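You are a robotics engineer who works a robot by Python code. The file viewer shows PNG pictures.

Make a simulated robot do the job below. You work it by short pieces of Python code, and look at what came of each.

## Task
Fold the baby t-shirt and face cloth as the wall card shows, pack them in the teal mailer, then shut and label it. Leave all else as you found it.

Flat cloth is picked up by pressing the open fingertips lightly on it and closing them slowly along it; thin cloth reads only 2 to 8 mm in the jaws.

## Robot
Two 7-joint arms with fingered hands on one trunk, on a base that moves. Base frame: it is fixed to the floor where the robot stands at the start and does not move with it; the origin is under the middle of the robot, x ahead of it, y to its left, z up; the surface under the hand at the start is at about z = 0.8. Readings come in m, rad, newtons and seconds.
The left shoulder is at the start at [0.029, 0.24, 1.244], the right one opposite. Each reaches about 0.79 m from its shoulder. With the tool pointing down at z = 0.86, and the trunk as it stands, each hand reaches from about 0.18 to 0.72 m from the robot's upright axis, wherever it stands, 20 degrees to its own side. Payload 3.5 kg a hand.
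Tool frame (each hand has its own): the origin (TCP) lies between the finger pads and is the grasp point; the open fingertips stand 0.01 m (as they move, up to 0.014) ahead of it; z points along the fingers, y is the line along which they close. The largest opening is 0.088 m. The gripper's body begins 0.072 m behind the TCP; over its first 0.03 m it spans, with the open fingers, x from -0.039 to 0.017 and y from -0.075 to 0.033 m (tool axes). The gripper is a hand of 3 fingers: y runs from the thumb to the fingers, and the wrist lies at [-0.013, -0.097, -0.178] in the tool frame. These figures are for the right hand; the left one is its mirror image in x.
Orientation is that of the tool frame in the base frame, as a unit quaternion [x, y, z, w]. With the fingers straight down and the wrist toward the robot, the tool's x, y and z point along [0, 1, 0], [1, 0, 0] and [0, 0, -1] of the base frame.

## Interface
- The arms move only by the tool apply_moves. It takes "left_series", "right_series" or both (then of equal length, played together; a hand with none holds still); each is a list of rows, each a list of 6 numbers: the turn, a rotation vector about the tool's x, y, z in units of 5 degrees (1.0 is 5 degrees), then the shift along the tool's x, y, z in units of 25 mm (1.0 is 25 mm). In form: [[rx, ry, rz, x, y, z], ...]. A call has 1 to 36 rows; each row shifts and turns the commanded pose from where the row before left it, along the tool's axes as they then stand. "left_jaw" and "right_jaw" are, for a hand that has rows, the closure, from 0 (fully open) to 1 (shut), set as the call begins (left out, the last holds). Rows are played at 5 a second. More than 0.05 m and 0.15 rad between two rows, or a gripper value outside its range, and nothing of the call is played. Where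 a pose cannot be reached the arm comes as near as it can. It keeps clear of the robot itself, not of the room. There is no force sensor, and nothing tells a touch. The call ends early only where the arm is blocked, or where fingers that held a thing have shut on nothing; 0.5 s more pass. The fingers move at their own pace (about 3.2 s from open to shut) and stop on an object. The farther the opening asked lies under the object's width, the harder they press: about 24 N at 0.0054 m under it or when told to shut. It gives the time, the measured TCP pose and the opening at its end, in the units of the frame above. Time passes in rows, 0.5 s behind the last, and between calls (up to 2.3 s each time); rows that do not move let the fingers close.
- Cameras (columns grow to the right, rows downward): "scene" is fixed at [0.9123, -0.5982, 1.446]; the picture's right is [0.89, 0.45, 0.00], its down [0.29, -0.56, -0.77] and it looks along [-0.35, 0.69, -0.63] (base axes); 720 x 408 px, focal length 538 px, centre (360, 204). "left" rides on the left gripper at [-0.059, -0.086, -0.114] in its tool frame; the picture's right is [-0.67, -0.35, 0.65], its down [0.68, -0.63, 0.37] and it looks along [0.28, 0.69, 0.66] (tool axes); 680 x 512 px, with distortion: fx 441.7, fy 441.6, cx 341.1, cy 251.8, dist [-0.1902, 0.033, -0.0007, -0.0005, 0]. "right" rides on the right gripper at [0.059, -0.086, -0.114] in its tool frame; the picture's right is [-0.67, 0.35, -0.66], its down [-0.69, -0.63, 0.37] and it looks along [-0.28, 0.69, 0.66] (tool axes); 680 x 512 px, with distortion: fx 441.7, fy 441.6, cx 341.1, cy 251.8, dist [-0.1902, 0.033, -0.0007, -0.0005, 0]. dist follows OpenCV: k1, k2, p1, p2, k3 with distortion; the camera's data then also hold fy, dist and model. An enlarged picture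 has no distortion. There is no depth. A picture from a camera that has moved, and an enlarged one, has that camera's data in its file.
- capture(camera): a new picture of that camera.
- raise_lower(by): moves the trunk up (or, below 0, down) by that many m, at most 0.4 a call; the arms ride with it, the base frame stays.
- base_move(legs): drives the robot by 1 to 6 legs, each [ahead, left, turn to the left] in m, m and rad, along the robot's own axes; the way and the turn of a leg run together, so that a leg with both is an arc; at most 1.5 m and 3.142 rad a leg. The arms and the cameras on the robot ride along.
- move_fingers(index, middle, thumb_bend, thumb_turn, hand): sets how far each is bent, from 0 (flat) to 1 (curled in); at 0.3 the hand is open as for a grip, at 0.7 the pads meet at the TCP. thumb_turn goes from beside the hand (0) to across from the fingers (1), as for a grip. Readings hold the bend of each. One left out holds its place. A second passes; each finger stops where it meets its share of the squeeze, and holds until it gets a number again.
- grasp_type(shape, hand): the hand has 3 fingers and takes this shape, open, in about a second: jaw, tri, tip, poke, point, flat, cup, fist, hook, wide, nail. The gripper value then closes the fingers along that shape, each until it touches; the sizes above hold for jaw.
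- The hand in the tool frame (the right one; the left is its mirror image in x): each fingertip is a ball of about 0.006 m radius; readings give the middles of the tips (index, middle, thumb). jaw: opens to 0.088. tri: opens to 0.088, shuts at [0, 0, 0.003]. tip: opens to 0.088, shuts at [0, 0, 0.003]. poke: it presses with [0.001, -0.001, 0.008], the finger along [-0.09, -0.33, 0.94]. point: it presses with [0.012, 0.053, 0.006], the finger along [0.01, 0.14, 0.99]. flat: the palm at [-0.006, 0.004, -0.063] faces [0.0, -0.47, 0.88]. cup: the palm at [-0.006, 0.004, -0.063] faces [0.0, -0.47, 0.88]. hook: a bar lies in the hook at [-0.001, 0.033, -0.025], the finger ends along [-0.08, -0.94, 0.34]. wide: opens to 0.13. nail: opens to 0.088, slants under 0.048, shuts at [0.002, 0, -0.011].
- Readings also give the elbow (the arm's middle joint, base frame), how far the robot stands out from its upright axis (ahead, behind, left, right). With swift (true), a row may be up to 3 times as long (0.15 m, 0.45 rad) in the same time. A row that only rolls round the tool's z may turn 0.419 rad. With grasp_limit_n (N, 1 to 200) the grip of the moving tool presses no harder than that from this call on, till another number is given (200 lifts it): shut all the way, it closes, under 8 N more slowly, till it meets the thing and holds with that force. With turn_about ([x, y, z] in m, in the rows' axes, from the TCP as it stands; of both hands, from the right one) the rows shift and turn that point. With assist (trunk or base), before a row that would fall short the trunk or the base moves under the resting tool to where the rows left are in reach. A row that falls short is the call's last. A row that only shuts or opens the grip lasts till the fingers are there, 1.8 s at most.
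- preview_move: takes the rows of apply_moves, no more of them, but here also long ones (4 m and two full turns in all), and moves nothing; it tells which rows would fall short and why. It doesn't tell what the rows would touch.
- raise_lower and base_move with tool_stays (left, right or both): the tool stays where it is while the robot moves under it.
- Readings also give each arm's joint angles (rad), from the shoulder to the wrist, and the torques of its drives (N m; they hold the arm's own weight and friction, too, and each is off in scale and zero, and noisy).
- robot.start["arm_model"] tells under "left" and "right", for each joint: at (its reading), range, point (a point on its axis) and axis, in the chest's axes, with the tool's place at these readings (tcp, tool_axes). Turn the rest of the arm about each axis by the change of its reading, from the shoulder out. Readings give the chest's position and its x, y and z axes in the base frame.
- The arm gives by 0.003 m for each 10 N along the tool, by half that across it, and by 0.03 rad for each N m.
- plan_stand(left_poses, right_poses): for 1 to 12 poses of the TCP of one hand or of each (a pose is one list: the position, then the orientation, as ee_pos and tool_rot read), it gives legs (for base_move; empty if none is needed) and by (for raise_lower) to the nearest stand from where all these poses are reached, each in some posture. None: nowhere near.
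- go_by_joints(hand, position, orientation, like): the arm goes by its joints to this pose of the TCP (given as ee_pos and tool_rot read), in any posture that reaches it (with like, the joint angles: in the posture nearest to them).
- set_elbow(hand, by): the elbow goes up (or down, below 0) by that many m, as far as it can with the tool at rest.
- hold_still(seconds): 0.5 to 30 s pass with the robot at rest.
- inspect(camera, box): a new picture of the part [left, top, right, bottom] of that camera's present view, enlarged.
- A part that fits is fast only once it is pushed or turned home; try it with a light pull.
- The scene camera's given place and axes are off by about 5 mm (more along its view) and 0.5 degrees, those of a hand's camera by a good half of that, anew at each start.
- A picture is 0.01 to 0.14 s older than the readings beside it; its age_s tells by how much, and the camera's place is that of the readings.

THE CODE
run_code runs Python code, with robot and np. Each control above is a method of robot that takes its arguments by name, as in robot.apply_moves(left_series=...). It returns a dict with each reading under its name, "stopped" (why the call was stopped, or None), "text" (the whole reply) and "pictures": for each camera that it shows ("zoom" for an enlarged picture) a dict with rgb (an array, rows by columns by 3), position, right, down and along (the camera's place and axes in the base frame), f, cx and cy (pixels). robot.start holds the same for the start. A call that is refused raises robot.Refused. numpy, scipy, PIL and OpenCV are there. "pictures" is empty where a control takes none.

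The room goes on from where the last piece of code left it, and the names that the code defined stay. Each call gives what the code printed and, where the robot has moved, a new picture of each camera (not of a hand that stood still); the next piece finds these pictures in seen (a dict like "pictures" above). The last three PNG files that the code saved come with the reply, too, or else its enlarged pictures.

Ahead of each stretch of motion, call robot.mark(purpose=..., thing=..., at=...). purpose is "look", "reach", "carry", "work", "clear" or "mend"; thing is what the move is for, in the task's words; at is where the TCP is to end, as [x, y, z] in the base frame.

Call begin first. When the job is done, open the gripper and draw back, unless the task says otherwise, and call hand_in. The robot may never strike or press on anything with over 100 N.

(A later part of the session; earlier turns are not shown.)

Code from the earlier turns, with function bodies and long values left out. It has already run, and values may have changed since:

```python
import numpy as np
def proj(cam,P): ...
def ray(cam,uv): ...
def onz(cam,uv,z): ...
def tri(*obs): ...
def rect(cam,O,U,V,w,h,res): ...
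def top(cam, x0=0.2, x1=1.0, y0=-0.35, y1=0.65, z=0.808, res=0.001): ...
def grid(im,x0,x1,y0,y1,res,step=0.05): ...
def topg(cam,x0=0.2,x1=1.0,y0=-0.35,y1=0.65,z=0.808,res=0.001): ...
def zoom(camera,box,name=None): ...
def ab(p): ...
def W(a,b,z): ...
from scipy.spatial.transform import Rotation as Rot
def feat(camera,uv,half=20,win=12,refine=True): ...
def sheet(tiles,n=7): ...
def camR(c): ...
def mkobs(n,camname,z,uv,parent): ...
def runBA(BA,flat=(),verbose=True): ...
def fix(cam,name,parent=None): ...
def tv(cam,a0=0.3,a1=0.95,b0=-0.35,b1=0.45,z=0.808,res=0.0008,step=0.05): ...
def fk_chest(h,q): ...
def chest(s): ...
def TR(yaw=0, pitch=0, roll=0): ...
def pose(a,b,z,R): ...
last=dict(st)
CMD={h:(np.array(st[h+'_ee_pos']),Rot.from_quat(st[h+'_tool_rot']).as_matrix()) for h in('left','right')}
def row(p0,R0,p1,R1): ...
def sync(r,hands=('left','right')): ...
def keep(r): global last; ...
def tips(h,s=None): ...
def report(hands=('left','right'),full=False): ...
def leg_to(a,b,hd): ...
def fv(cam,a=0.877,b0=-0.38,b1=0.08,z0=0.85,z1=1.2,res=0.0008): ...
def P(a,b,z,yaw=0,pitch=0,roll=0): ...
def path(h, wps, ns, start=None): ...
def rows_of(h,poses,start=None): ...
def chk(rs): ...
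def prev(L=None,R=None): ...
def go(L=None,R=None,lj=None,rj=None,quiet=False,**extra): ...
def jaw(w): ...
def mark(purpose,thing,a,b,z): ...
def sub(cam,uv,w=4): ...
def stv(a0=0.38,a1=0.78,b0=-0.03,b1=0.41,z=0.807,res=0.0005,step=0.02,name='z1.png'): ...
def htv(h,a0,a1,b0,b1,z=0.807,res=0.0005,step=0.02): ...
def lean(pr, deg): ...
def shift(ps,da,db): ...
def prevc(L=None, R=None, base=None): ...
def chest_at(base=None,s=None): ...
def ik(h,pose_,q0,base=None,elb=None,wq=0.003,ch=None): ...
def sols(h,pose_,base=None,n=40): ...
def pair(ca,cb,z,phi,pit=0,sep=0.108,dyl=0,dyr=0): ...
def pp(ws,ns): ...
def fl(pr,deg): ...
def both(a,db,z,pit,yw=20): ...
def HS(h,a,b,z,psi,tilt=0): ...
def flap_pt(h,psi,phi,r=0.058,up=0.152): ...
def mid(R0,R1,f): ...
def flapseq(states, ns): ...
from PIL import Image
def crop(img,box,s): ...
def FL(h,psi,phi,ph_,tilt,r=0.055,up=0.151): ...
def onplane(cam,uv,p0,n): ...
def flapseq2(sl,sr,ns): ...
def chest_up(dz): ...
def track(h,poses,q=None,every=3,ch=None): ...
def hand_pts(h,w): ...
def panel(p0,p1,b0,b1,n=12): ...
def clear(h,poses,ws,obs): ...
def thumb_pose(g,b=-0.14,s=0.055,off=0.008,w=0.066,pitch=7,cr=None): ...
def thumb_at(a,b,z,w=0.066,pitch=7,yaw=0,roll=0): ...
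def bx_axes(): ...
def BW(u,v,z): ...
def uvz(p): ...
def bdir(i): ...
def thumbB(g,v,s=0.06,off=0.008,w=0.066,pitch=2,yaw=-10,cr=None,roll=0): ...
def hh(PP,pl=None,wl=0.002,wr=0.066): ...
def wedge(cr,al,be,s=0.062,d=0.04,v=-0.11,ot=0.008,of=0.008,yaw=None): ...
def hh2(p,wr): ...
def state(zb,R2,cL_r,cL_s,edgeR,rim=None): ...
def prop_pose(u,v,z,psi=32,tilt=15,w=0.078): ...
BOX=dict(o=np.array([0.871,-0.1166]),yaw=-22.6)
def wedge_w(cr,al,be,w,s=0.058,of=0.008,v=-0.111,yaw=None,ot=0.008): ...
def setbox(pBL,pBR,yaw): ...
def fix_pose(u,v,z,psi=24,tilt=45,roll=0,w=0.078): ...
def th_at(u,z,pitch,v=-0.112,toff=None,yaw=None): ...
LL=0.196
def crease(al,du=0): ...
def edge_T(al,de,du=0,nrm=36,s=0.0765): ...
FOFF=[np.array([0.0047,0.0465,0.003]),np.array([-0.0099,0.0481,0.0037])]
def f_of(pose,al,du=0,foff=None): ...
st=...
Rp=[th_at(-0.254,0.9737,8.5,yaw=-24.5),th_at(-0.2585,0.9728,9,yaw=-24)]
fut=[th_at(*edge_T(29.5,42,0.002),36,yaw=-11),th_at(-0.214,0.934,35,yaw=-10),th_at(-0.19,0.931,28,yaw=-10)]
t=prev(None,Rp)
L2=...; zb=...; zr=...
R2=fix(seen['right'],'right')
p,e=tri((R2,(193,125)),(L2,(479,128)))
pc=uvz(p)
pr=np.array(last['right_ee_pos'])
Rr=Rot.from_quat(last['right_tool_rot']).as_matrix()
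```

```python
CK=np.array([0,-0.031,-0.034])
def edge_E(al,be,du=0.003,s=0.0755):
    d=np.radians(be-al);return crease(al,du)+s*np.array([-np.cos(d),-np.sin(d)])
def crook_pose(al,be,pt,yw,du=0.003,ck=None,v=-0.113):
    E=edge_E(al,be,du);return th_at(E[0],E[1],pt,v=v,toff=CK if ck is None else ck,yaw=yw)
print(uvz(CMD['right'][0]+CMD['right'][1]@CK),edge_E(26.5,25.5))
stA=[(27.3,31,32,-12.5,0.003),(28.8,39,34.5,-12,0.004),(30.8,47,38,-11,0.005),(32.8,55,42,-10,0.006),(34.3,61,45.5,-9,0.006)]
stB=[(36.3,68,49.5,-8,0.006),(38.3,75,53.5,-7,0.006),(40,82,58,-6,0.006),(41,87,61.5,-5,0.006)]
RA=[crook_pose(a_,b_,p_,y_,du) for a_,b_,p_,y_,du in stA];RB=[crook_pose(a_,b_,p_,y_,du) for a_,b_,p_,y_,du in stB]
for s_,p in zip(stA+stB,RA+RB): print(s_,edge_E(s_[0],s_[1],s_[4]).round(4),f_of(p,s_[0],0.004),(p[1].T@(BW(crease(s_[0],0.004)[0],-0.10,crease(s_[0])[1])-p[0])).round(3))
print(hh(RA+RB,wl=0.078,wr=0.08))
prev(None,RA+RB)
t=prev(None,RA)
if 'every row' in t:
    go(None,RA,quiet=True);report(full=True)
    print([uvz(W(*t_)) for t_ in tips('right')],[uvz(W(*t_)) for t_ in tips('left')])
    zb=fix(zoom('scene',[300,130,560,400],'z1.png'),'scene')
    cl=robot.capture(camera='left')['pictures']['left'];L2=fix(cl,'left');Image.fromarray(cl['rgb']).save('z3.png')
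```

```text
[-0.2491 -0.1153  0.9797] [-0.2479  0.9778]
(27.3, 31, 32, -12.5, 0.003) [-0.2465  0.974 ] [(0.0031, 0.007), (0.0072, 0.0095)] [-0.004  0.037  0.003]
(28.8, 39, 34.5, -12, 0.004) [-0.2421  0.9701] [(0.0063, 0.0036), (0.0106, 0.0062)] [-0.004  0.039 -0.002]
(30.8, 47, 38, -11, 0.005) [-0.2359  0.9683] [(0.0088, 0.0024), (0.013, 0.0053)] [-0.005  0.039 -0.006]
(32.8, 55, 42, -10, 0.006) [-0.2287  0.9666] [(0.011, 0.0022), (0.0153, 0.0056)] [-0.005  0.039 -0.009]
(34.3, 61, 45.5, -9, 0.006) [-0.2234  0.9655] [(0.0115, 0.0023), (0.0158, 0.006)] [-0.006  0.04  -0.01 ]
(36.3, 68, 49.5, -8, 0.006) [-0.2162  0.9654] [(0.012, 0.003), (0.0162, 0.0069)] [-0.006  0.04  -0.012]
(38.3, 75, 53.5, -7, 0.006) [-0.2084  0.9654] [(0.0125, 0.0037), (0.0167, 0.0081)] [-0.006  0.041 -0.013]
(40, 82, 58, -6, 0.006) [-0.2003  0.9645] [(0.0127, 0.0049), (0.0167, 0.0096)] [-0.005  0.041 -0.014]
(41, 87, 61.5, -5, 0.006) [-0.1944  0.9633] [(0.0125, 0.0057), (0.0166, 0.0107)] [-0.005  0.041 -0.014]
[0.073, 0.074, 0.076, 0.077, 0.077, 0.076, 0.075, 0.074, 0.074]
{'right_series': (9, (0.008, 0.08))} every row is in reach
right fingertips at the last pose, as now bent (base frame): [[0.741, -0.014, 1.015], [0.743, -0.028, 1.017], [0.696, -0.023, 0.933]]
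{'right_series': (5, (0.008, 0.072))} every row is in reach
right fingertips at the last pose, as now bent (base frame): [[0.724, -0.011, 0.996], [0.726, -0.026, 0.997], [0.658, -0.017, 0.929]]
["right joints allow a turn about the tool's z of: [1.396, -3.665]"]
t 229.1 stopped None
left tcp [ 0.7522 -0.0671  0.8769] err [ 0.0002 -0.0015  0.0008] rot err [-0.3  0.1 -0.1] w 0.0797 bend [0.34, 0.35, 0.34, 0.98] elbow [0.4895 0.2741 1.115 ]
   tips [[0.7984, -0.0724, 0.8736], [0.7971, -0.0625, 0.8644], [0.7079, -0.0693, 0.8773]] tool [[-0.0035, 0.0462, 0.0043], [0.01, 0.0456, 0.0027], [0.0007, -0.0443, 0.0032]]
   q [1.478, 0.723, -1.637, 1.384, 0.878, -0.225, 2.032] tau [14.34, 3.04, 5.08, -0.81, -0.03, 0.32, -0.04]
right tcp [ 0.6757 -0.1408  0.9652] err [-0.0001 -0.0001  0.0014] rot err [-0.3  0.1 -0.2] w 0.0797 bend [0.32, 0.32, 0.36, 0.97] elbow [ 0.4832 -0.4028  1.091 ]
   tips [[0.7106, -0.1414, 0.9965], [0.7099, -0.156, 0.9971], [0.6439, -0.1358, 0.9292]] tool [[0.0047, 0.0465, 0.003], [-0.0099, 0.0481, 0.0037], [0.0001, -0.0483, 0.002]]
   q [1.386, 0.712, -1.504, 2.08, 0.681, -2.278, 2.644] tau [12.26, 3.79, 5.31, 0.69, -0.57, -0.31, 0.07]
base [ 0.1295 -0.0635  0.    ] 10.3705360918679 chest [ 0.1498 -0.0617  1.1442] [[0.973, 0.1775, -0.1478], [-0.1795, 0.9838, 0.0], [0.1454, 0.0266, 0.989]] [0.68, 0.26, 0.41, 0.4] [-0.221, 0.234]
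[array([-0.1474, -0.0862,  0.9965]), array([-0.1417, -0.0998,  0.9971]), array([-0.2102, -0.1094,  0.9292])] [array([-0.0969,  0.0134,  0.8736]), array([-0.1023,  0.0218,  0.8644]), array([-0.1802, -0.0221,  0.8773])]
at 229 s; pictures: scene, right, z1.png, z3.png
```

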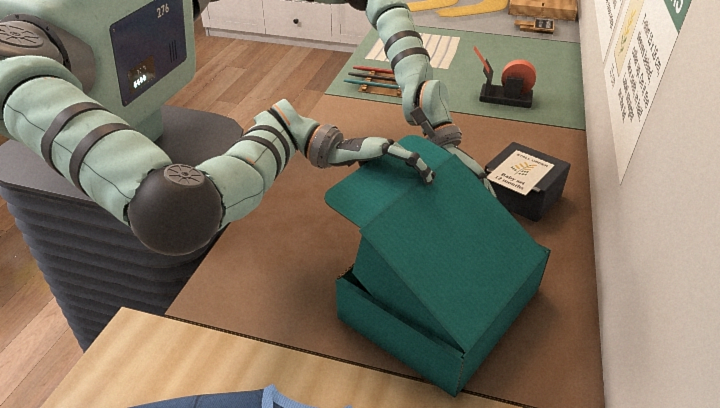

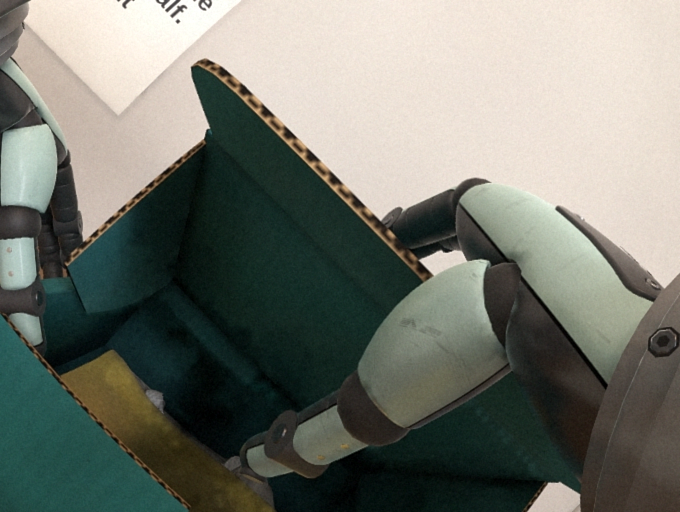

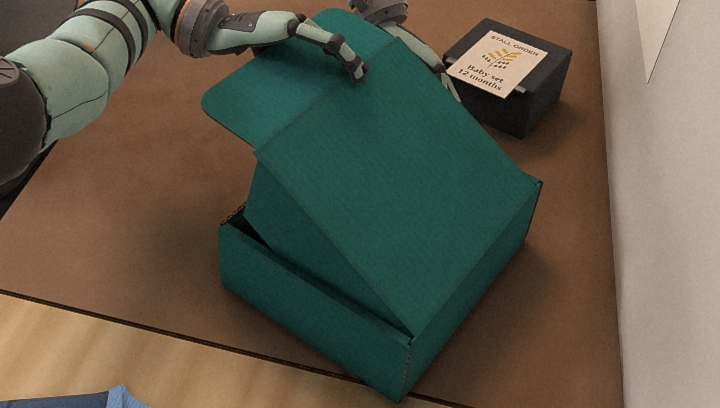

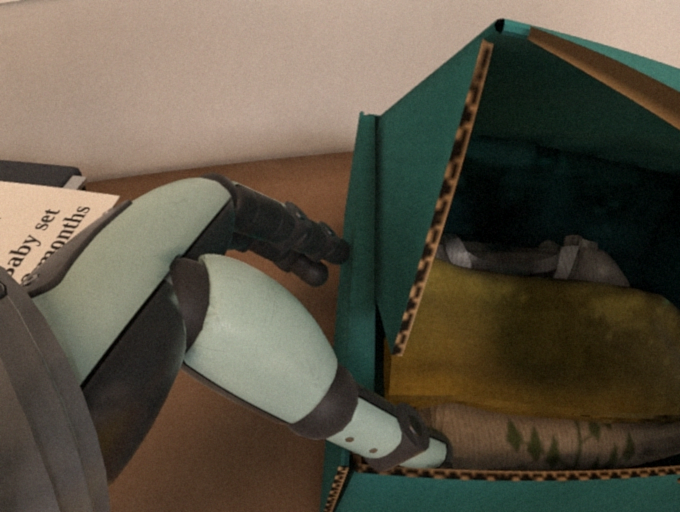

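```python
R2=fix(seen['right'],'right')
def rebox(zb,FRt,BRt,FRb,BRb,BL):
    pFR=ab(onz(zb,FRt,0.886));pBR=ab(onz(zb,BRt,0.886));pFRb=ab(onz(zb,FRb,0.8));pBRb=ab(onz(zb,BRb,0.8));pBL,e=tri(*BL);pBL=ab(pBL)
    ys=[np.degrees(np.arctan2(*(pBR-pFR)[[1,0]])),np.degrees(np.arctan2(*(pBRb-pFRb)[[1,0]])),np.degrees(np.arctan2(*(pBL-pBR)[[1,0]]))-90]
    print(pFR,pBR,pFRb,pBRb,pBL,e,np.round(ys,1));return pBL,pBR,(ys[0]+ys[1]+2*ys[2])/4
pBL,pBR,yw=rebox(zb,(218,226),(408,345),(222,286),(398,403),[(L2,(360,112)),(zb,(543,181))])
setbox(pBL,pBR,yw);print(BOX)
p,e=tri((R2,(208,131)),(L2,(499,20)));pc=uvz(p);print('corner',pc,e)
pr=np.array(last['right_ee_pos']);Rr=Rot.from_quat(last['right_tool_rot']).as_matrix()
for uv in [(250,102),(340,190),(425,275)]:
    o,d=ray(R2,uv);ts=np.linspace(0.03,0.2,681);ps=np.array([uvz(o+d*t_) for t_ in ts]);dd=np.hypot(ps[:,0]-pc[0],ps[:,2]-pc[2]-0.001)
    i=np.where(np.diff(np.sign(dd-0.0765)))[0];print(uv,[(ps[k],(Rr.T@(BW(*ps[k])-pr)).round(4)) for k in i[:1]])
for uv in [(253,152),(257,149),(230,131),(206,115)]: print('R edge',uvz(onplane(zb,uv,BW(0,-0.2215,1),bdir(1))))
print([uvz(W(*t_)) for t_ in tips('right')],[uvz(W(*t_)) for t_ in tips('left')])
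zf=fix(zoom('scene',[335,105,455,205],'z1.png'),'scene')
zl=fix(zoom('left',[280,330,520,512],'z2.png'),'left',cl)
```

```text
[ 0.6089 -0.2692  0.886 ] [ 0.7962 -0.3479  0.886 ] [ 0.6108 -0.2697  0.8   ] [ 0.7977 -0.3471  0.8   ] [ 0.8966 -0.1216  0.8866] [0.0006, 0.0006] [-22.8 -22.5 -23.9]
[ 0.886  -0.1285] [ 0.8858 -0.1306]
{'o': array([ 0.8859, -0.1296]), 'yaw': np.float64(-23.285557847274323)}
corner [-0.1641 -0.001   0.9875] [0.0015, 0.0015]
(250, 102) [(array([-0.2401, -0.0317,  0.9975]), array([ 0.0726, -0.0007, -0.0472]))]
(340, 190) [(array([-0.2401, -0.063 ,  0.9978]), array([ 0.0423, -0.006 , -0.053 ]))]
(425, 275) [(array([-0.2401, -0.0925,  0.9981]), array([ 0.0137, -0.0109, -0.0585]))]
R edge [-0.1705 -0.2215  0.9837]
R edge [-0.1661 -0.2215  0.9896]
R edge [-0.196  -0.2215  0.993 ]
R edge [-0.2236 -0.2215  0.9961]
[array([-0.1564, -0.0801,  0.9965]), array([-0.1512, -0.0939,  0.9971]), array([-0.2199, -0.1014,  0.9292])] [array([-0.103 ,  0.0179,  0.8736]), array([-0.1081,  0.0265,  0.8644]), array([-0.1873, -0.015 ,  0.8773])]
at 229 s; pictures: z1.png, z2.png
```

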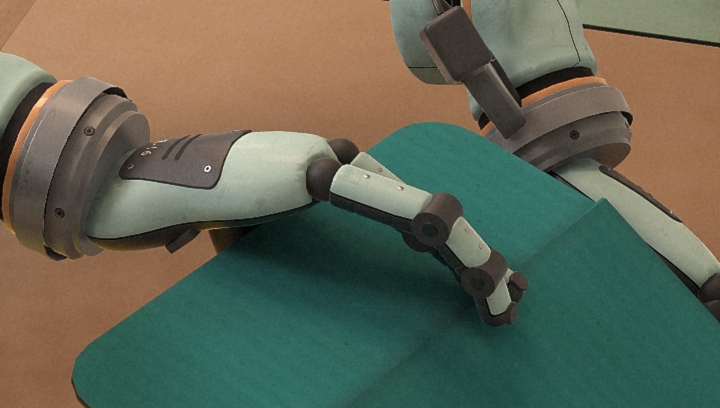

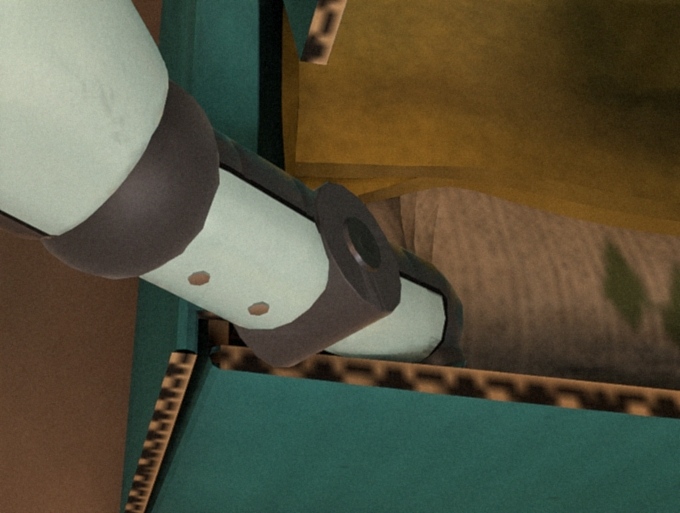

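```python
SK=np.array([0,-0.0133,-0.061])
print(uvz(CMD['right'][0]+CMD['right'][1]@SK),edge_E(30.7,23.5,0.004))
stA=[(31,29,49,-8.5),(32.2,37,54,-8),(33.8,46,60,-7.5),(35.4,55,66,-7),(37,64,72,-6.5),(38,70,76,-6),(38.5,73,78,-6)]
RA=[crook_pose(a_,b_,p_,y_,0.005+0.002*min(1,i/3),ck=SK,v=-0.107) for i,(a_,b_,p_,y_) in enumerate(stA)]
FO=[np.array([0.0047,0.049,0.002]),np.array([-0.0099,0.05,0.003])]
for s_,p in zip(stA,RA): print(s_,edge_E(s_[0],s_[1],0.006).round(4),f_of(p,s_[0],0.005,FO),(p[1].T@(BW(crease(s_[0],0.005)[0],-0.09,crease(s_[0])[1])-p[0])).round(3))
print(hh(RA,wl=0.078,wr=0.088));track('right',RA,every=10)
t=prev(None,RA)
if 'every row' in t:
    go(None,RA,rj=0,quiet=True);report(full=True)
    print([uvz(W(*t_)) for t_ in tips('right')],[uvz(W(*t_)) for t_ in tips('left')])
    zb=fix(zoom('scene',[300,130,560,400],'z1.png'),'scene')
    cl=robot.capture(camera='left')['pictures']['left'];L2=fix(cl,'left');Image.fromarray(cl['rgb']).save('z3.png')
```

```text
[-0.2398 -0.1063  0.9971] [-0.2394  0.9985]
(31, 29, 49, -8.5) [-0.2375  0.9926] [(0.0032, 0.0117), (0.0076, 0.0144)] [-0.003  0.035 -0.001]
(32.2, 37, 54, -8) [-0.2351  0.9871] [(0.0036, 0.0106), (0.0079, 0.0135)] [-0.003  0.037 -0.003]
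(33.8, 46, 60, -7.5) [-0.2307  0.9821] [(0.0037, 0.0103), (0.0079, 0.0135)] [-0.003  0.038 -0.005]
(35.4, 55, 66, -7) [-0.2249  0.9772] [(0.004, 0.0102), (0.008, 0.0136)] [-0.003  0.039 -0.006]
(37, 64, 72, -6.5) [-0.2178  0.9727] [(0.004, 0.0099), (0.008, 0.0137)] [-0.003  0.04  -0.007]
(38, 70, 76, -6) [-0.2125  0.9697] [(0.0041, 0.0099), (0.0081, 0.0138)] [-0.002  0.041 -0.008]
(38.5, 73, 78, -6) [-0.2096  0.9682] [(0.0043, 0.01), (0.0081, 0.014)] [-0.002  0.042 -0.009]
[0.078, 0.078, 0.078, 0.078, 0.078, 0.079, 0.079]
right 6 [ 0.714 -0.152  0.969] q [ 1.36  0.62 -1.77  1.74  0.14 -2.35  2.91] e 0.000 0.00 elbow [ 0.486 -0.384  1.066] wrist [ 0.52  -0.144  0.911]
{'right_series': (7, (0.008, 0.105))} every row is in reach
right fingertips at the last pose, as now bent (base frame): [[0.742, -0.015, 1.015], [0.743, -0.03, 1.017], [0.722, -0.021, 0.923]]
["right joints allow a turn about the tool's z of: [1.396, -3.316]"]
t 231.2 stopped None
left tcp [ 0.7535 -0.0668  0.8773] err [ 0.0015 -0.0012  0.0012] rot err [-0.4  0.1 -0.4] w 0.0763 bend [0.34, 0.35, 0.36, 0.97] elbow [0.4905 0.274  1.114 ]
   tips [[0.8, -0.0715, 0.8755], [0.7983, -0.062, 0.8647], [0.7101, -0.0701, 0.8793]] tool [[-0.0045, 0.0464, 0.003], [0.01, 0.0456, 0.0027], [-0.001, -0.0435, 0.0028]]
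   q [1.48, 0.723, -1.634, 1.382, 0.881, -0.232, 2.035] tau [13.44, 2.09, 4.15, 1.07, -0.07, 0.47, -0.19]
right tcp [ 0.712  -0.1519  0.9709] err [-0.0021  0.      0.0023] rot err [-0.1 -0.   0. ] w 0.0869 bend [0.3, 0.3, 0.31, 0.97] elbow [ 0.4673 -0.4009  1.036 ]
   tips [[0.7245, -0.1484, 1.0179], [0.7247, -0.1631, 1.0195], [0.7024, -0.1509, 0.9219]] tool [[0.0048, 0.0485, 0.0021], [-0.0098, 0.0504, 0.0035], [0.0, -0.0499, 0.0007]]
   q [1.223, 0.649, -1.599, 1.77, -0.103, -2.18, 2.684] tau [11.47, 4.22, 5.09, -0.04, 0.12, 0.07, 0.05]
base [ 0.1294 -0.0635  0.    ] 10.3705360918679 chest [ 0.1496 -0.0616  1.1435] [[0.9729, 0.1774, -0.1482], [-0.1794, 0.9838, -0.0001], [0.1458, 0.0267, 0.989]] [0.68, 0.26, 0.41, 0.41] [-0.221, 0.234]
[array([-0.1408, -0.0811,  1.0179]), array([-0.1348, -0.0945,  1.0195]), array([-0.1601, -0.0921,  0.9219])] [array([-0.1019,  0.0194,  0.8755]), array([-0.1072,  0.0275,  0.8647]), array([-0.185 , -0.0148,  0.8793])]
at 231 s; pictures: scene, right, z1.png, z3.png
```

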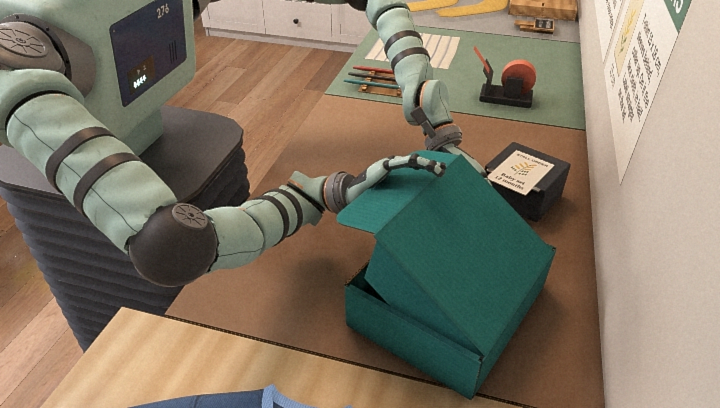

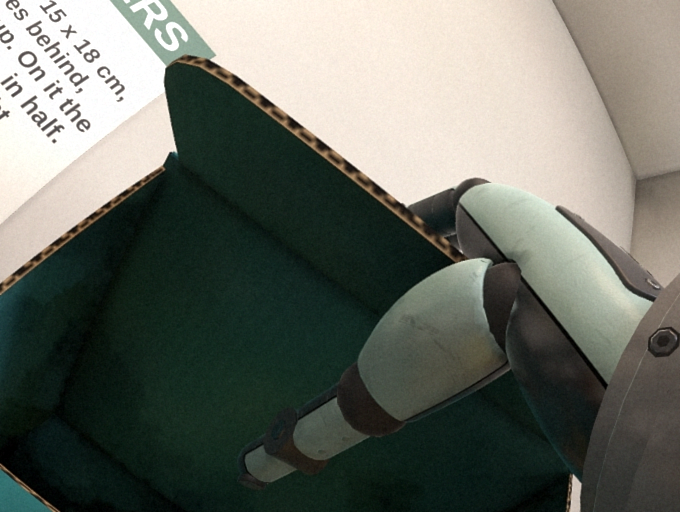

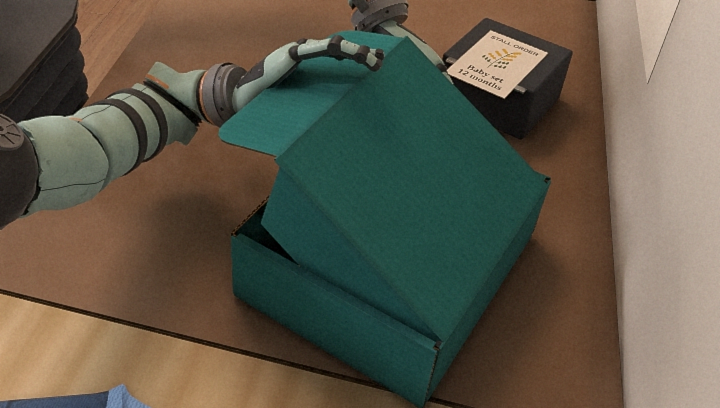

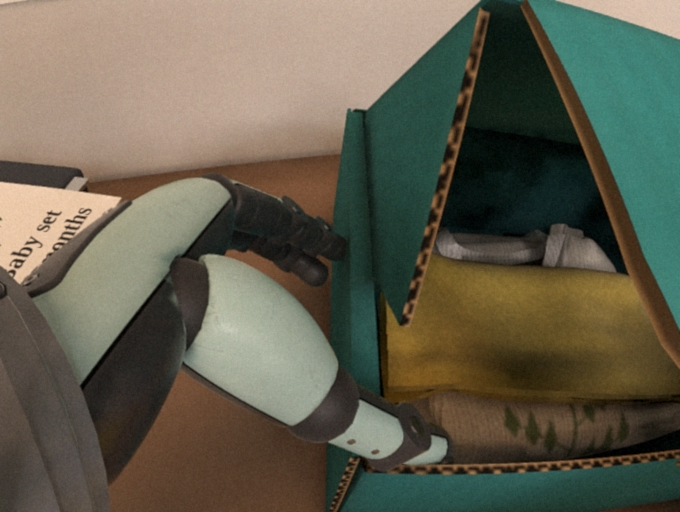

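```python
R2=fix(seen['right'],'right')
pBL,pBR,yw=rebox(zb,(231,236),(437,349),(235,295),(425,407),[(L2,(349,109)),(zb,(551,179))])
setbox(pBL,pBR,yw);print(BOX)
p,e=tri((R2,(172,153)),(zb,(409,37)));pc=uvz(p);print('corner',pc,e)
pr=np.array(last['right_ee_pos']);Rr=Rot.from_quat(last['right_tool_rot']).as_matrix()
for uv in [(250,95),(360,180),(455,255)]:
    o,d=ray(R2,uv);ts=np.linspace(0.03,0.2,681);ps=np.array([uvz(o+d*t_) for t_ in ts]);dd=np.hypot(ps[:,0]-pc[0],ps[:,2]-pc[2]-0.001)
    i=np.where(np.diff(np.sign(dd-0.0765)))[0];print(uv,[(ps[k],(Rr.T@(BW(*ps[k])-pr)).round(4)) for k in i[:1]])
for uv in [(274,160),(277,156),(250,149),(224,141)]: print('R edge',uvz(onplane(zb,uv,BW(0,-0.2215,1),bdir(1))))
print([uvz(W(*t_)) for t_ in tips('right')],[uvz(W(*t_)) for t_ in tips('left')])
zf=fix(zoom('scene',[330,230,570,408],'z1.png'),'scene')
zl=fix(zoom('left',[280,330,520,512],'z2.png'),'left',cl)
```

```text
[ 0.6242 -0.2775  0.886 ] [ 0.819  -0.3451  0.886 ] [ 0.6265 -0.2765  0.8   ] [ 0.8208 -0.3442  0.8   ] [ 0.9042 -0.1158  0.8862] [0.0007, 0.0007] [-19.1 -19.2 -20.4]
[ 0.8941 -0.1234] [ 0.8951 -0.1227]
{'o': array([ 0.8946, -0.123 ]), 'yaw': np.float64(-19.78250132035953)}
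corner [-0.1595 -0.0001  0.992 ] [0.0008, 0.0008]
(250, 95) [(array([-0.2334, -0.0321,  0.9732]), array([ 0.0722, -0.0093, -0.055 ]))]
(360, 180) [(array([-0.2335, -0.0631,  0.9733]), array([ 0.0421, -0.0107, -0.0624]))]
(455, 255) [(array([-0.2337, -0.0908,  0.9735]), array([ 0.0153, -0.0119, -0.069 ]))]
R edge [-0.1669 -0.2215  0.9883]
R edge [-0.164  -0.2215  0.9944]
R edge [-0.1915 -0.2215  0.9874]
R edge [-0.2194 -0.2215  0.9818]
[array([-0.1515, -0.0814,  1.0179]), array([-0.1463, -0.0952,  1.0195]), array([-0.1714, -0.0913,  0.9219])] [array([-0.1065,  0.0164,  0.8755]), array([-0.1113,  0.0249,  0.8647]), array([-0.1915, -0.0126,  0.8793])]
at 231 s; pictures: z1.png, z2.png
```

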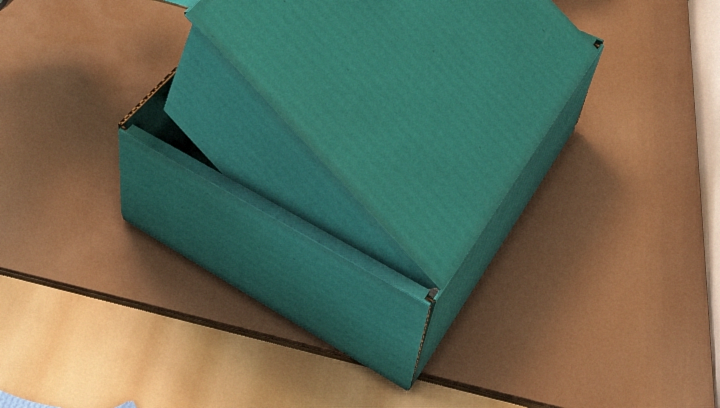

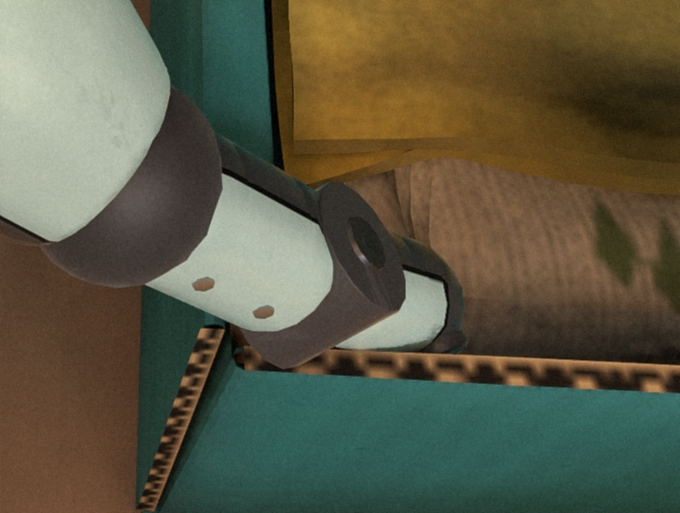

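```python
SK=np.array([0,-0.0126,-0.073])
print(uvz(CMD['right'][0]+CMD['right'][1]@SK),edge_E(33,47.5,0.004))
v0=uvz(CMD['right'][0]+CMD['right'][1]@SK)[1]
stA=[(34.3,52,78.3,-6),(36,58,78.8,-6),(37.8,64,79.4,-6),(39.5,70,80,-6),(40.6,74,80.5,-6),(41,76,80.8,-6)]
RA=[crook_pose(a_,b_,p_,y_,0.008+0.002*min(1,i/3),ck=SK,v=v0+0.001*i) for i,(a_,b_,p_,y_) in enumerate(stA)]
for s_,p in zip(stA,RA): print(s_,uvz(p[0]+p[1]@SK),f_of(p,s_[0],0.006,FO),(p[1].T@(BW(crease(s_[0],0.006)[0],-0.09,crease(s_[0])[1])-p[0])).round(3))
print(hh(RA,wl=0.078,wr=0.088))
t=prev(None,RA)
if 'every row' in t:
    go(None,RA,quiet=True);report(full=True)
    print([uvz(W(*t_)) for t_ in tips('right')],[uvz(W(*t_)) for t_ in tips('left')])
    zb=fix(zoom('scene',[310,130,580,408],'z1.png'),'scene')
    cl=robot.capture(camera='left')['pictures']['left'];L2=fix(cl,'left');Image.fromarray(cl['rgb']).save('z3.png')
```

```text
[-0.232  -0.1059  0.9714] [-0.2335  0.9768]
(34.3, 52, 78.3, -6) [-0.2258 -0.1059  0.9765] [(-0.0022, 0.0253), (0.0011, 0.0285)] [-0.001  0.024 -0.007]
(36, 58, 78.8, -6) [-0.2199 -0.1049  0.9759] [(0.0015, 0.0229), (0.0048, 0.0262)] [-0.002  0.029 -0.011]
(37.8, 64, 79.4, -6) [-0.2133 -0.1039  0.9758] [(0.0053, 0.021), (0.0084, 0.0245)] [-0.002  0.032 -0.014]
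(39.5, 70, 80, -6) [-0.2063 -0.1029  0.9754] [(0.0095, 0.0199), (0.0125, 0.0234)] [-0.002  0.036 -0.018]
(40.6, 74, 80.5, -6) [-0.2018 -0.1019  0.975 ] [(0.0119, 0.0192), (0.0149, 0.0228)] [-0.003  0.038 -0.021]
(41, 76, 80.8, -6) [-0.1998 -0.1009  0.9743] [(0.0134, 0.0189), (0.0163, 0.0226)] [-0.003  0.04  -0.022]
[0.074, 0.071, 0.066, 0.059, 0.054, 0.051]
{'right_series': (6, (0.008, 0.01))} every row is in reach
right fingertips at the last pose, as now bent (base frame): [[0.772, -0.015, 1.025], [0.774, -0.03, 1.026], [0.756, -0.021, 0.927]]
["right joints allow a turn about the tool's z of: [1.396, -3.491]"]
t 233.0 stopped None
left tcp [ 0.7532 -0.0663  0.8776] err [ 0.0012 -0.0006  0.0015] rot err [-0.4  0.1 -0.6] w 0.0739 bend [0.35, 0.35, 0.36, 0.98] elbow [0.4905 0.274  1.116 ]
   tips [[0.7996, -0.0699, 0.8775], [0.798, -0.0614, 0.8649], [0.7069, -0.0675, 0.8799]] tool [[-0.0052, 0.0462, 0.0011], [0.01, 0.0456, 0.0027], [0.0004, -0.0464, 0.0012]]
   q [1.487, 0.723, -1.642, 1.382, 0.888, -0.23, 2.035] tau [12.75, 1.49, 4.62, 1.77, -0.3, 0.51, -0.26]
right tcp [ 0.7433 -0.158   0.9778] err [-0.0028  0.0001  0.0028] rot err [-0.2  0.1 -0.3] w 0.0799 bend [0.29, 0.3, 0.38, 0.96] elbow [ 0.468 -0.397  1.036]
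   tips [[0.7542, -0.1537, 1.0273], [0.7536, -0.1686, 1.0271], [0.7366, -0.1579, 0.9294]] tool [[0.0051, 0.0505, 0.0025], [-0.0098, 0.0504, 0.0035], [-0.0004, -0.0488, 0.001]]
   q [1.225, 0.639, -1.564, 1.641, -0.213, -2.049, 2.667] tau [12.39, 3.53, 4.87, -0.09, 0.27, 0.47, 0.11]
base [ 0.1294 -0.0635  0.    ] 10.3705360918679 chest [ 0.1492 -0.0617  1.1435] [[0.973, 0.1774, -0.1478], [-0.1794, 0.9838, 0.0001], [0.1455, 0.0265, 0.989]] [0.68, 0.26, 0.41, 0.4] [-0.221, 0.234]
[array([-0.1218, -0.0764,  1.0273]), array([-0.1172, -0.0906,  1.0271]), array([-0.1369, -0.0863,  0.9294])] [array([-0.1074,  0.0178,  0.8775]), array([-0.1118,  0.0253,  0.8649]), array([-0.1955, -0.0112,  0.8799])]
at 233 s; pictures: scene, right, z1.png, z3.png
```

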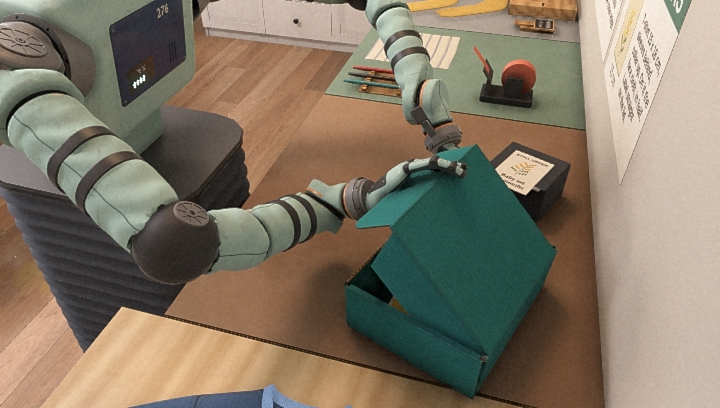

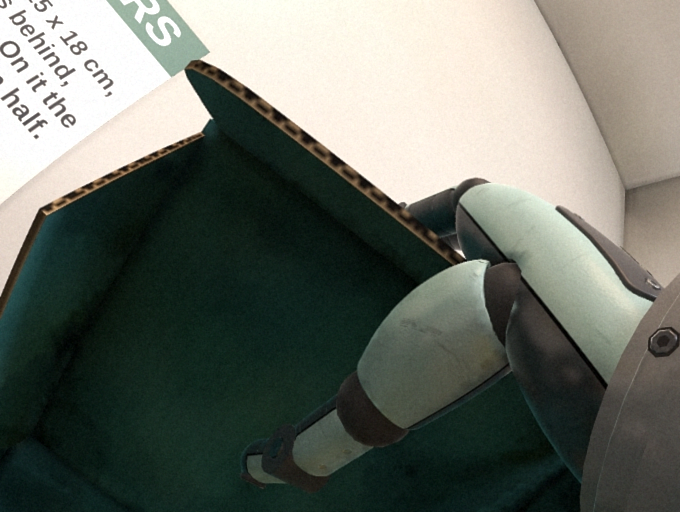

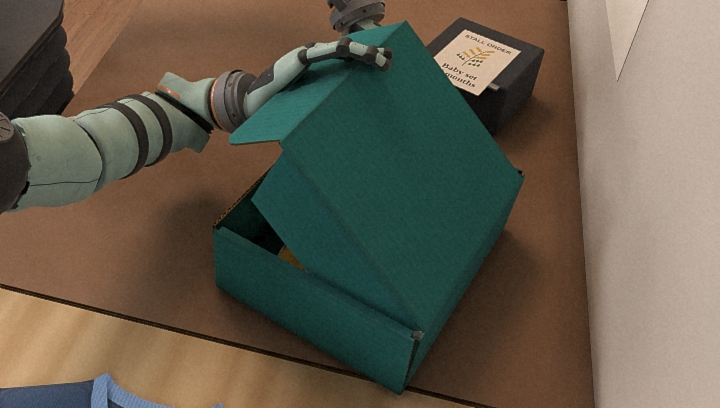

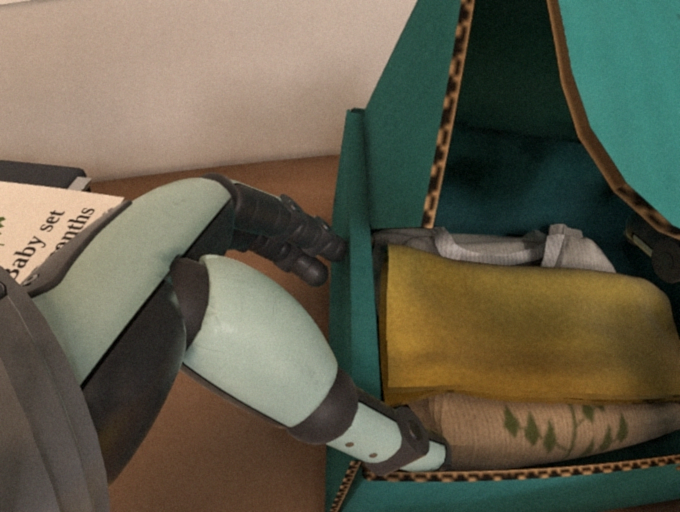

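```python
R2=fix(seen['right'],'right')
pBL,pBR,yw=rebox(zb,(213,229),(415,340),(217,285),(402,394),[(L2,(348,108)),(zb,(524,174))])
setbox(pBL,pBR,yw);print(BOX)
p,e=tri((R2,(209,120)),(zb,(407,22)));pc=uvz(p);print('corner',pc,e)
pr=np.array(last['right_ee_pos']);Rr=Rot.from_quat(last['right_tool_rot']).as_matrix()
for uv in [(250,95),(360,175),(455,258)]:
    o,d=ray(R2,uv);ts=np.linspace(0.03,0.2,681);ps=np.array([uvz(o+d*t_) for t_ in ts]);dd=np.hypot(ps[:,0]-pc[0],ps[:,2]-pc[2]-0.001)
    i=np.where(np.diff(np.sign(dd-0.0765)))[0];print(uv,[(ps[k],(Rr.T@(BW(*ps[k])-pr)).round(4)) for k in i[:1]])
for uv in [(281,144),(279,140),(255,142),(232,143)]: print('R edge',uvz(onplane(zb,uv,BW(0,-0.2215,1),bdir(1))))
print([uvz(W(*t_)) for t_ in tips('right')],[uvz(W(*t_)) for t_ in tips('left')])
zf=fix(zoom('scene',[335,130,495,260],'z1.png'),'scene')
```

```text
[ 0.6244 -0.2772  0.886 ] [ 0.8208 -0.3455  0.886 ] [ 0.6262 -0.2746  0.8   ] [ 0.8213 -0.3427  0.8   ] [ 0.9053 -0.1147  0.886 ] [0.0015, 0.0015] [-19.2 -19.2 -20.1]
[ 0.8952 -0.1222] [ 0.8965 -0.123 ]
{'o': array([ 0.8958, -0.1226]), 'yaw': np.float64(-19.658109867506205)}
corner [-0.1407  0.001   1.0155] [0.0009, 0.0009]
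(250, 95) [(array([-0.2051, -0.0281,  0.9748]), array([ 0.0724, -0.0117, -0.0566]))]
(360, 175) [(array([-0.2055, -0.0576,  0.9755]), array([ 0.0439, -0.0123, -0.0641]))]
(455, 258) [(array([-0.2048, -0.0856,  0.9745]), array([ 0.0165, -0.0143, -0.0698]))]
R edge [-0.1428 -0.2215  1.0146]
R edge [-0.1449 -0.2215  1.0179]
R edge [-0.1684 -0.2215  1.0032]
R edge [-0.1925 -0.2215  0.9894]
[array([-0.1229, -0.0769,  1.0273]), array([-0.1184, -0.0912,  1.0271]), array([-0.138 , -0.0868,  0.9294])] [array([-0.1084,  0.0173,  0.8775]), array([-0.1128,  0.0248,  0.8649]), array([-0.1965, -0.0116,  0.8799])]
at 235 s; pictures: z1.png
```

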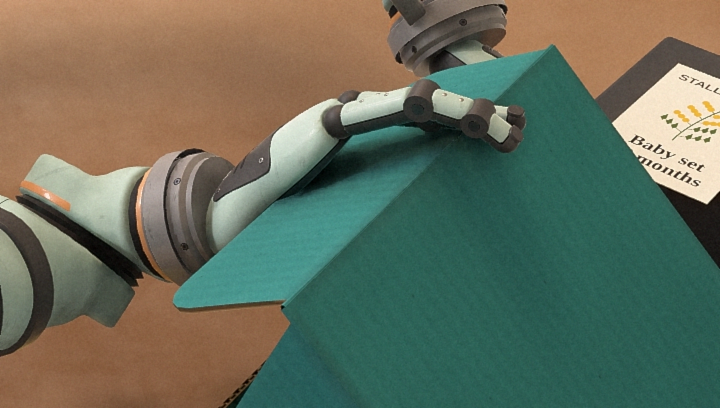

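```python
TOFF=np.array([0.0,-0.0495,0.001])
v0=uvz(CMD['right'][0]+CMD['right'][1]@SK)[1]
wps=[th_at(-0.237,0.975,76,v=v0-0.002,toff=SK,yaw=-7),th_at(-0.229,0.937,55,v=-0.101,yaw=-9),th_at(-0.258,0.977,28,v=-0.107,yaw=-11)]
Rp=path('right',wps,[4,4,5])
TH=[((0,-0.0495,0.001),0.006),((0,-0.051,-0.018),0.008),((0,-0.045,-0.032),0.007),((0,-0.039,-0.046),0.011),((0,-0.03,-0.06),0.012),((0.005,0.049,0.002),0.006)]
for p,R in Rp:
    pts=np.array([uvz(p+R@np.array(x))[[0,2]] for x,_ in TH]);rr=np.array([r for _,r in TH])
    print(pts[0].round(3),pts[-1].round(3),[round(float((np.linalg.norm(pts-edge_E(a_,49,0.003),axis=1)-rr)[:5].min()),3) for a_ in (32,38,44)])
t=prev(None,Rp)
if 'every row' in t:
    go(None,Rp,quiet=True);report(full=True)
    print([uvz(W(*t_)) for t_ in tips('right')],[uvz(W(*t_)) for t_ in tips('left')])
    zb=fix(zoom('scene',[310,130,580,408],'z1.png'),'scene')
    cl=robot.capture(camera='left')['pictures']['left'];L2=fix(cl,'left');Image.fromarray(cl['rgb']).save('z3.png')
```

```text
[-0.143  0.925] [-0.126  1.022] [0.029, 0.037, 0.054]
[-0.153  0.923] [-0.135  1.02 ] [0.021, 0.033, 0.053]
[-0.164  0.922] [-0.144  1.018] [0.012, 0.03, 0.053]
[-0.176  0.921] [-0.153  1.017] [0.005, 0.028, 0.053]
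[-0.188  0.923] [-0.16   1.016] [-0.0, 0.026, 0.053]
[-0.204  0.926] [-0.166  1.017] [0.004, 0.026, 0.051]
[-0.218  0.931] [-0.171  1.017] [0.008, 0.028, 0.051]
[-0.229  0.937] [-0.174  1.017] [0.014, 0.03, 0.05]
[-0.237  0.944] [-0.174  1.018] [0.015, 0.031, 0.048]
[-0.245  0.954] [-0.173  1.019] [0.014, 0.032, 0.046]
[-0.251  0.963] [-0.173  1.021] [0.011, 0.033, 0.046]
[-0.255  0.972] [-0.172  1.022] [0.014, 0.032, 0.046]
[-0.258  0.977] [-0.172  1.022] [0.017, 0.031, 0.047]
{'right_series': (13, (0.011, 0.116))} every row is in reach
right fingertips at the last pose, as now bent (base frame): [[0.713, -0.019, 1.019], [0.72, -0.034, 1.024], [0.634, -0.022, 0.98]]
["right joints allow a turn about the tool's z of: [1.047, -5.76]"]
t 240.3 stopped None
left tcp [ 0.7517 -0.0667  0.8777] err [-0.0003 -0.0011  0.0016] rot err [ 0.   0.1 -0.3] w 0.0761 bend [0.34, 0.35, 0.37, 0.98] elbow [0.4915 0.2738 1.118 ]
   tips [[0.7962, -0.0723, 0.8756], [0.7965, -0.0622, 0.865], [0.7104, -0.0706, 0.8791]] tool [[-0.0046, 0.0445, 0.0037], [0.01, 0.0456, 0.0027], [-0.0012, -0.0413, 0.0039]]
   q [1.494, 0.724, -1.653, 1.386, 0.894, -0.22, 2.03] tau [12.78, 3.33, 3.52, -0.52, -0.18, -0.15, -0.18]
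right tcp [ 0.6589 -0.1445  1.0027] err [-0.0004  0.0003  0.0016] rot err [0.  0.1 0. ] w 0.0792 bend [0.32, 0.3, 0.35, 0.97] elbow [ 0.4573 -0.3889  1.007 ]
   tips [[0.704, -0.1478, 1.0237], [0.7024, -0.163, 1.0232], [0.617, -0.1356, 0.9788]] tool [[0.0054, 0.0495, 0.0025], [-0.0098, 0.0504, 0.0035], [0.0007, -0.0491, 0.001]]
   q [1.08, 0.559, -0.848, 2.138, 0.935, -2.438, 2.182] tau [10.75, 2.0, 4.47, 1.42, -0.53, -0.27, 0.06]
base [ 0.1294 -0.0635  0.    ] 10.3705360918679 chest [ 0.1496 -0.0614  1.1433] [[0.9729, 0.1774, -0.1484], [-0.1794, 0.9838, -0.0002], [0.1459, 0.0269, 0.9889]] [0.68, 0.26, 0.41, 0.39] [-0.221, 0.234]
[array([-0.1721, -0.0882,  1.0237]), array([-0.1686, -0.1031,  1.0232]), array([-0.2582, -0.1061,  0.9788])] [array([-0.1107,  0.0138,  0.8756]), array([-0.1139,  0.0235,  0.865 ]), array([-0.1921, -0.0134,  0.8791])]
at 241 s; pictures: scene, right, z1.png, z3.png
```

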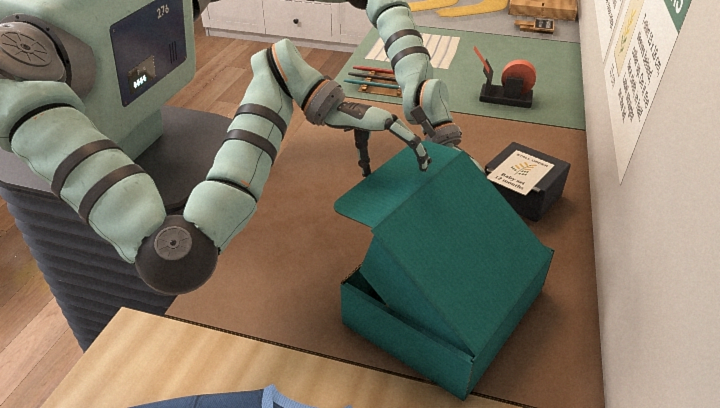

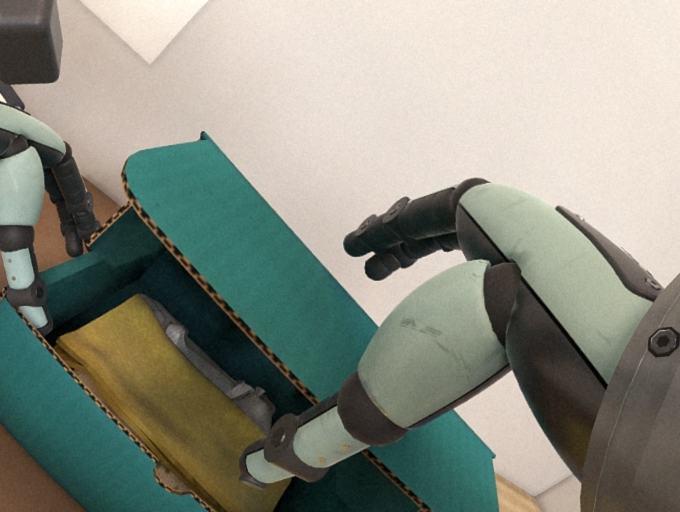

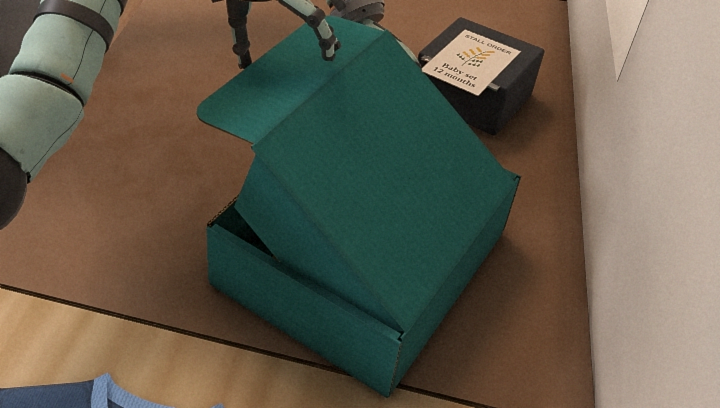

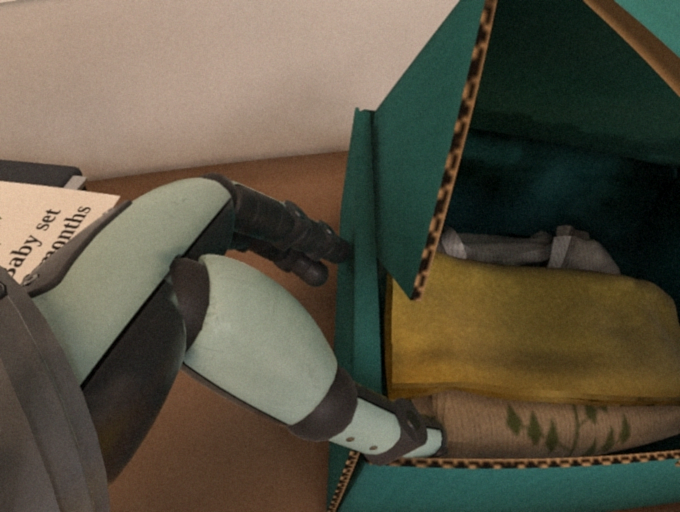

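```python
R2=fix(seen['right'],'right')
pBL,pBR,yw=rebox(zb,(206,225),(401,341),(210,283),(388,397),[(L2,(357,108)),(zb,(521,177))])
setbox(pBL,pBR,yw);print(BOX)
p,e=tri((R2,(204,132)),(zb,(388,29)));pc=uvz(p);print('corner',pc,e)
for uv in [(170,245),(250,335),(315,400),(420,503)]:
    o,d=ray(R2,uv);ts=np.linspace(0.03,0.2,681);ps=np.array([uvz(o+d*t_) for t_ in ts]);dd=np.hypot(ps[:,0]-pc[0],ps[:,2]-pc[2]-0.001)
    i=np.where(np.diff(np.sign(dd-0.0765)))[0];print(uv,[ps[k] for k in i[:1]])
for uv in [(250,147),(253,144),(226,132),(200,119)]: print('R edge',uvz(onplane(zb,uv,BW(0,-0.2215,1),bdir(1))))
print([uvz(W(*t_)) for t_ in tips('right')],[uvz(W(*t_)) for t_ in tips('left')])
zl=fix(zoom('left',[280,330,520,512],'z2.png'),'left',cl)
zr=fix(zoom('right',[0,230,160,390],'z1.png'),'right',seen['right'])
```

```text
[ 0.6165 -0.2743  0.886 ] [ 0.8099 -0.3498  0.886 ] [ 0.6186 -0.2742  0.8   ] [ 0.8097 -0.3492  0.8   ] [ 0.9017 -0.1219  0.8866] [0.0006, 0.0006] [-21.3 -21.4 -21.9]
[ 0.8913 -0.129 ] [ 0.8933 -0.13  ]
{'o': array([ 0.8923, -0.1295]), 'yaw': np.float64(-21.659577607662374)}
corner [-0.1579 -0.0007  1.0021] [0.001, 0.001]
(170, 245) [array([-0.2339, -0.0419,  0.9932])]
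(250, 335) [array([-0.2338, -0.0795,  0.9927])]
(315, 400) [array([-0.2339, -0.1095,  0.9934])]
(420, 503) [array([-0.2338, -0.1653,  0.9934])]
R edge [-0.1636 -0.2215  0.997 ]
R edge [-0.1605 -0.2215  1.0021]
R edge [-0.1895 -0.2215  0.9998]
R edge [-0.2187 -0.2215  0.9991]
[array([-0.1682, -0.0864,  1.0237]), array([-0.1642, -0.1011,  1.0232]), array([-0.2536, -0.1073,  0.9788])] [array([-0.1104,  0.0177,  0.8756]), array([-0.1139,  0.0273,  0.865 ]), array([-0.1908, -0.0123,  0.8791])]
at 243 s; pictures: z2.png, z1.png
```

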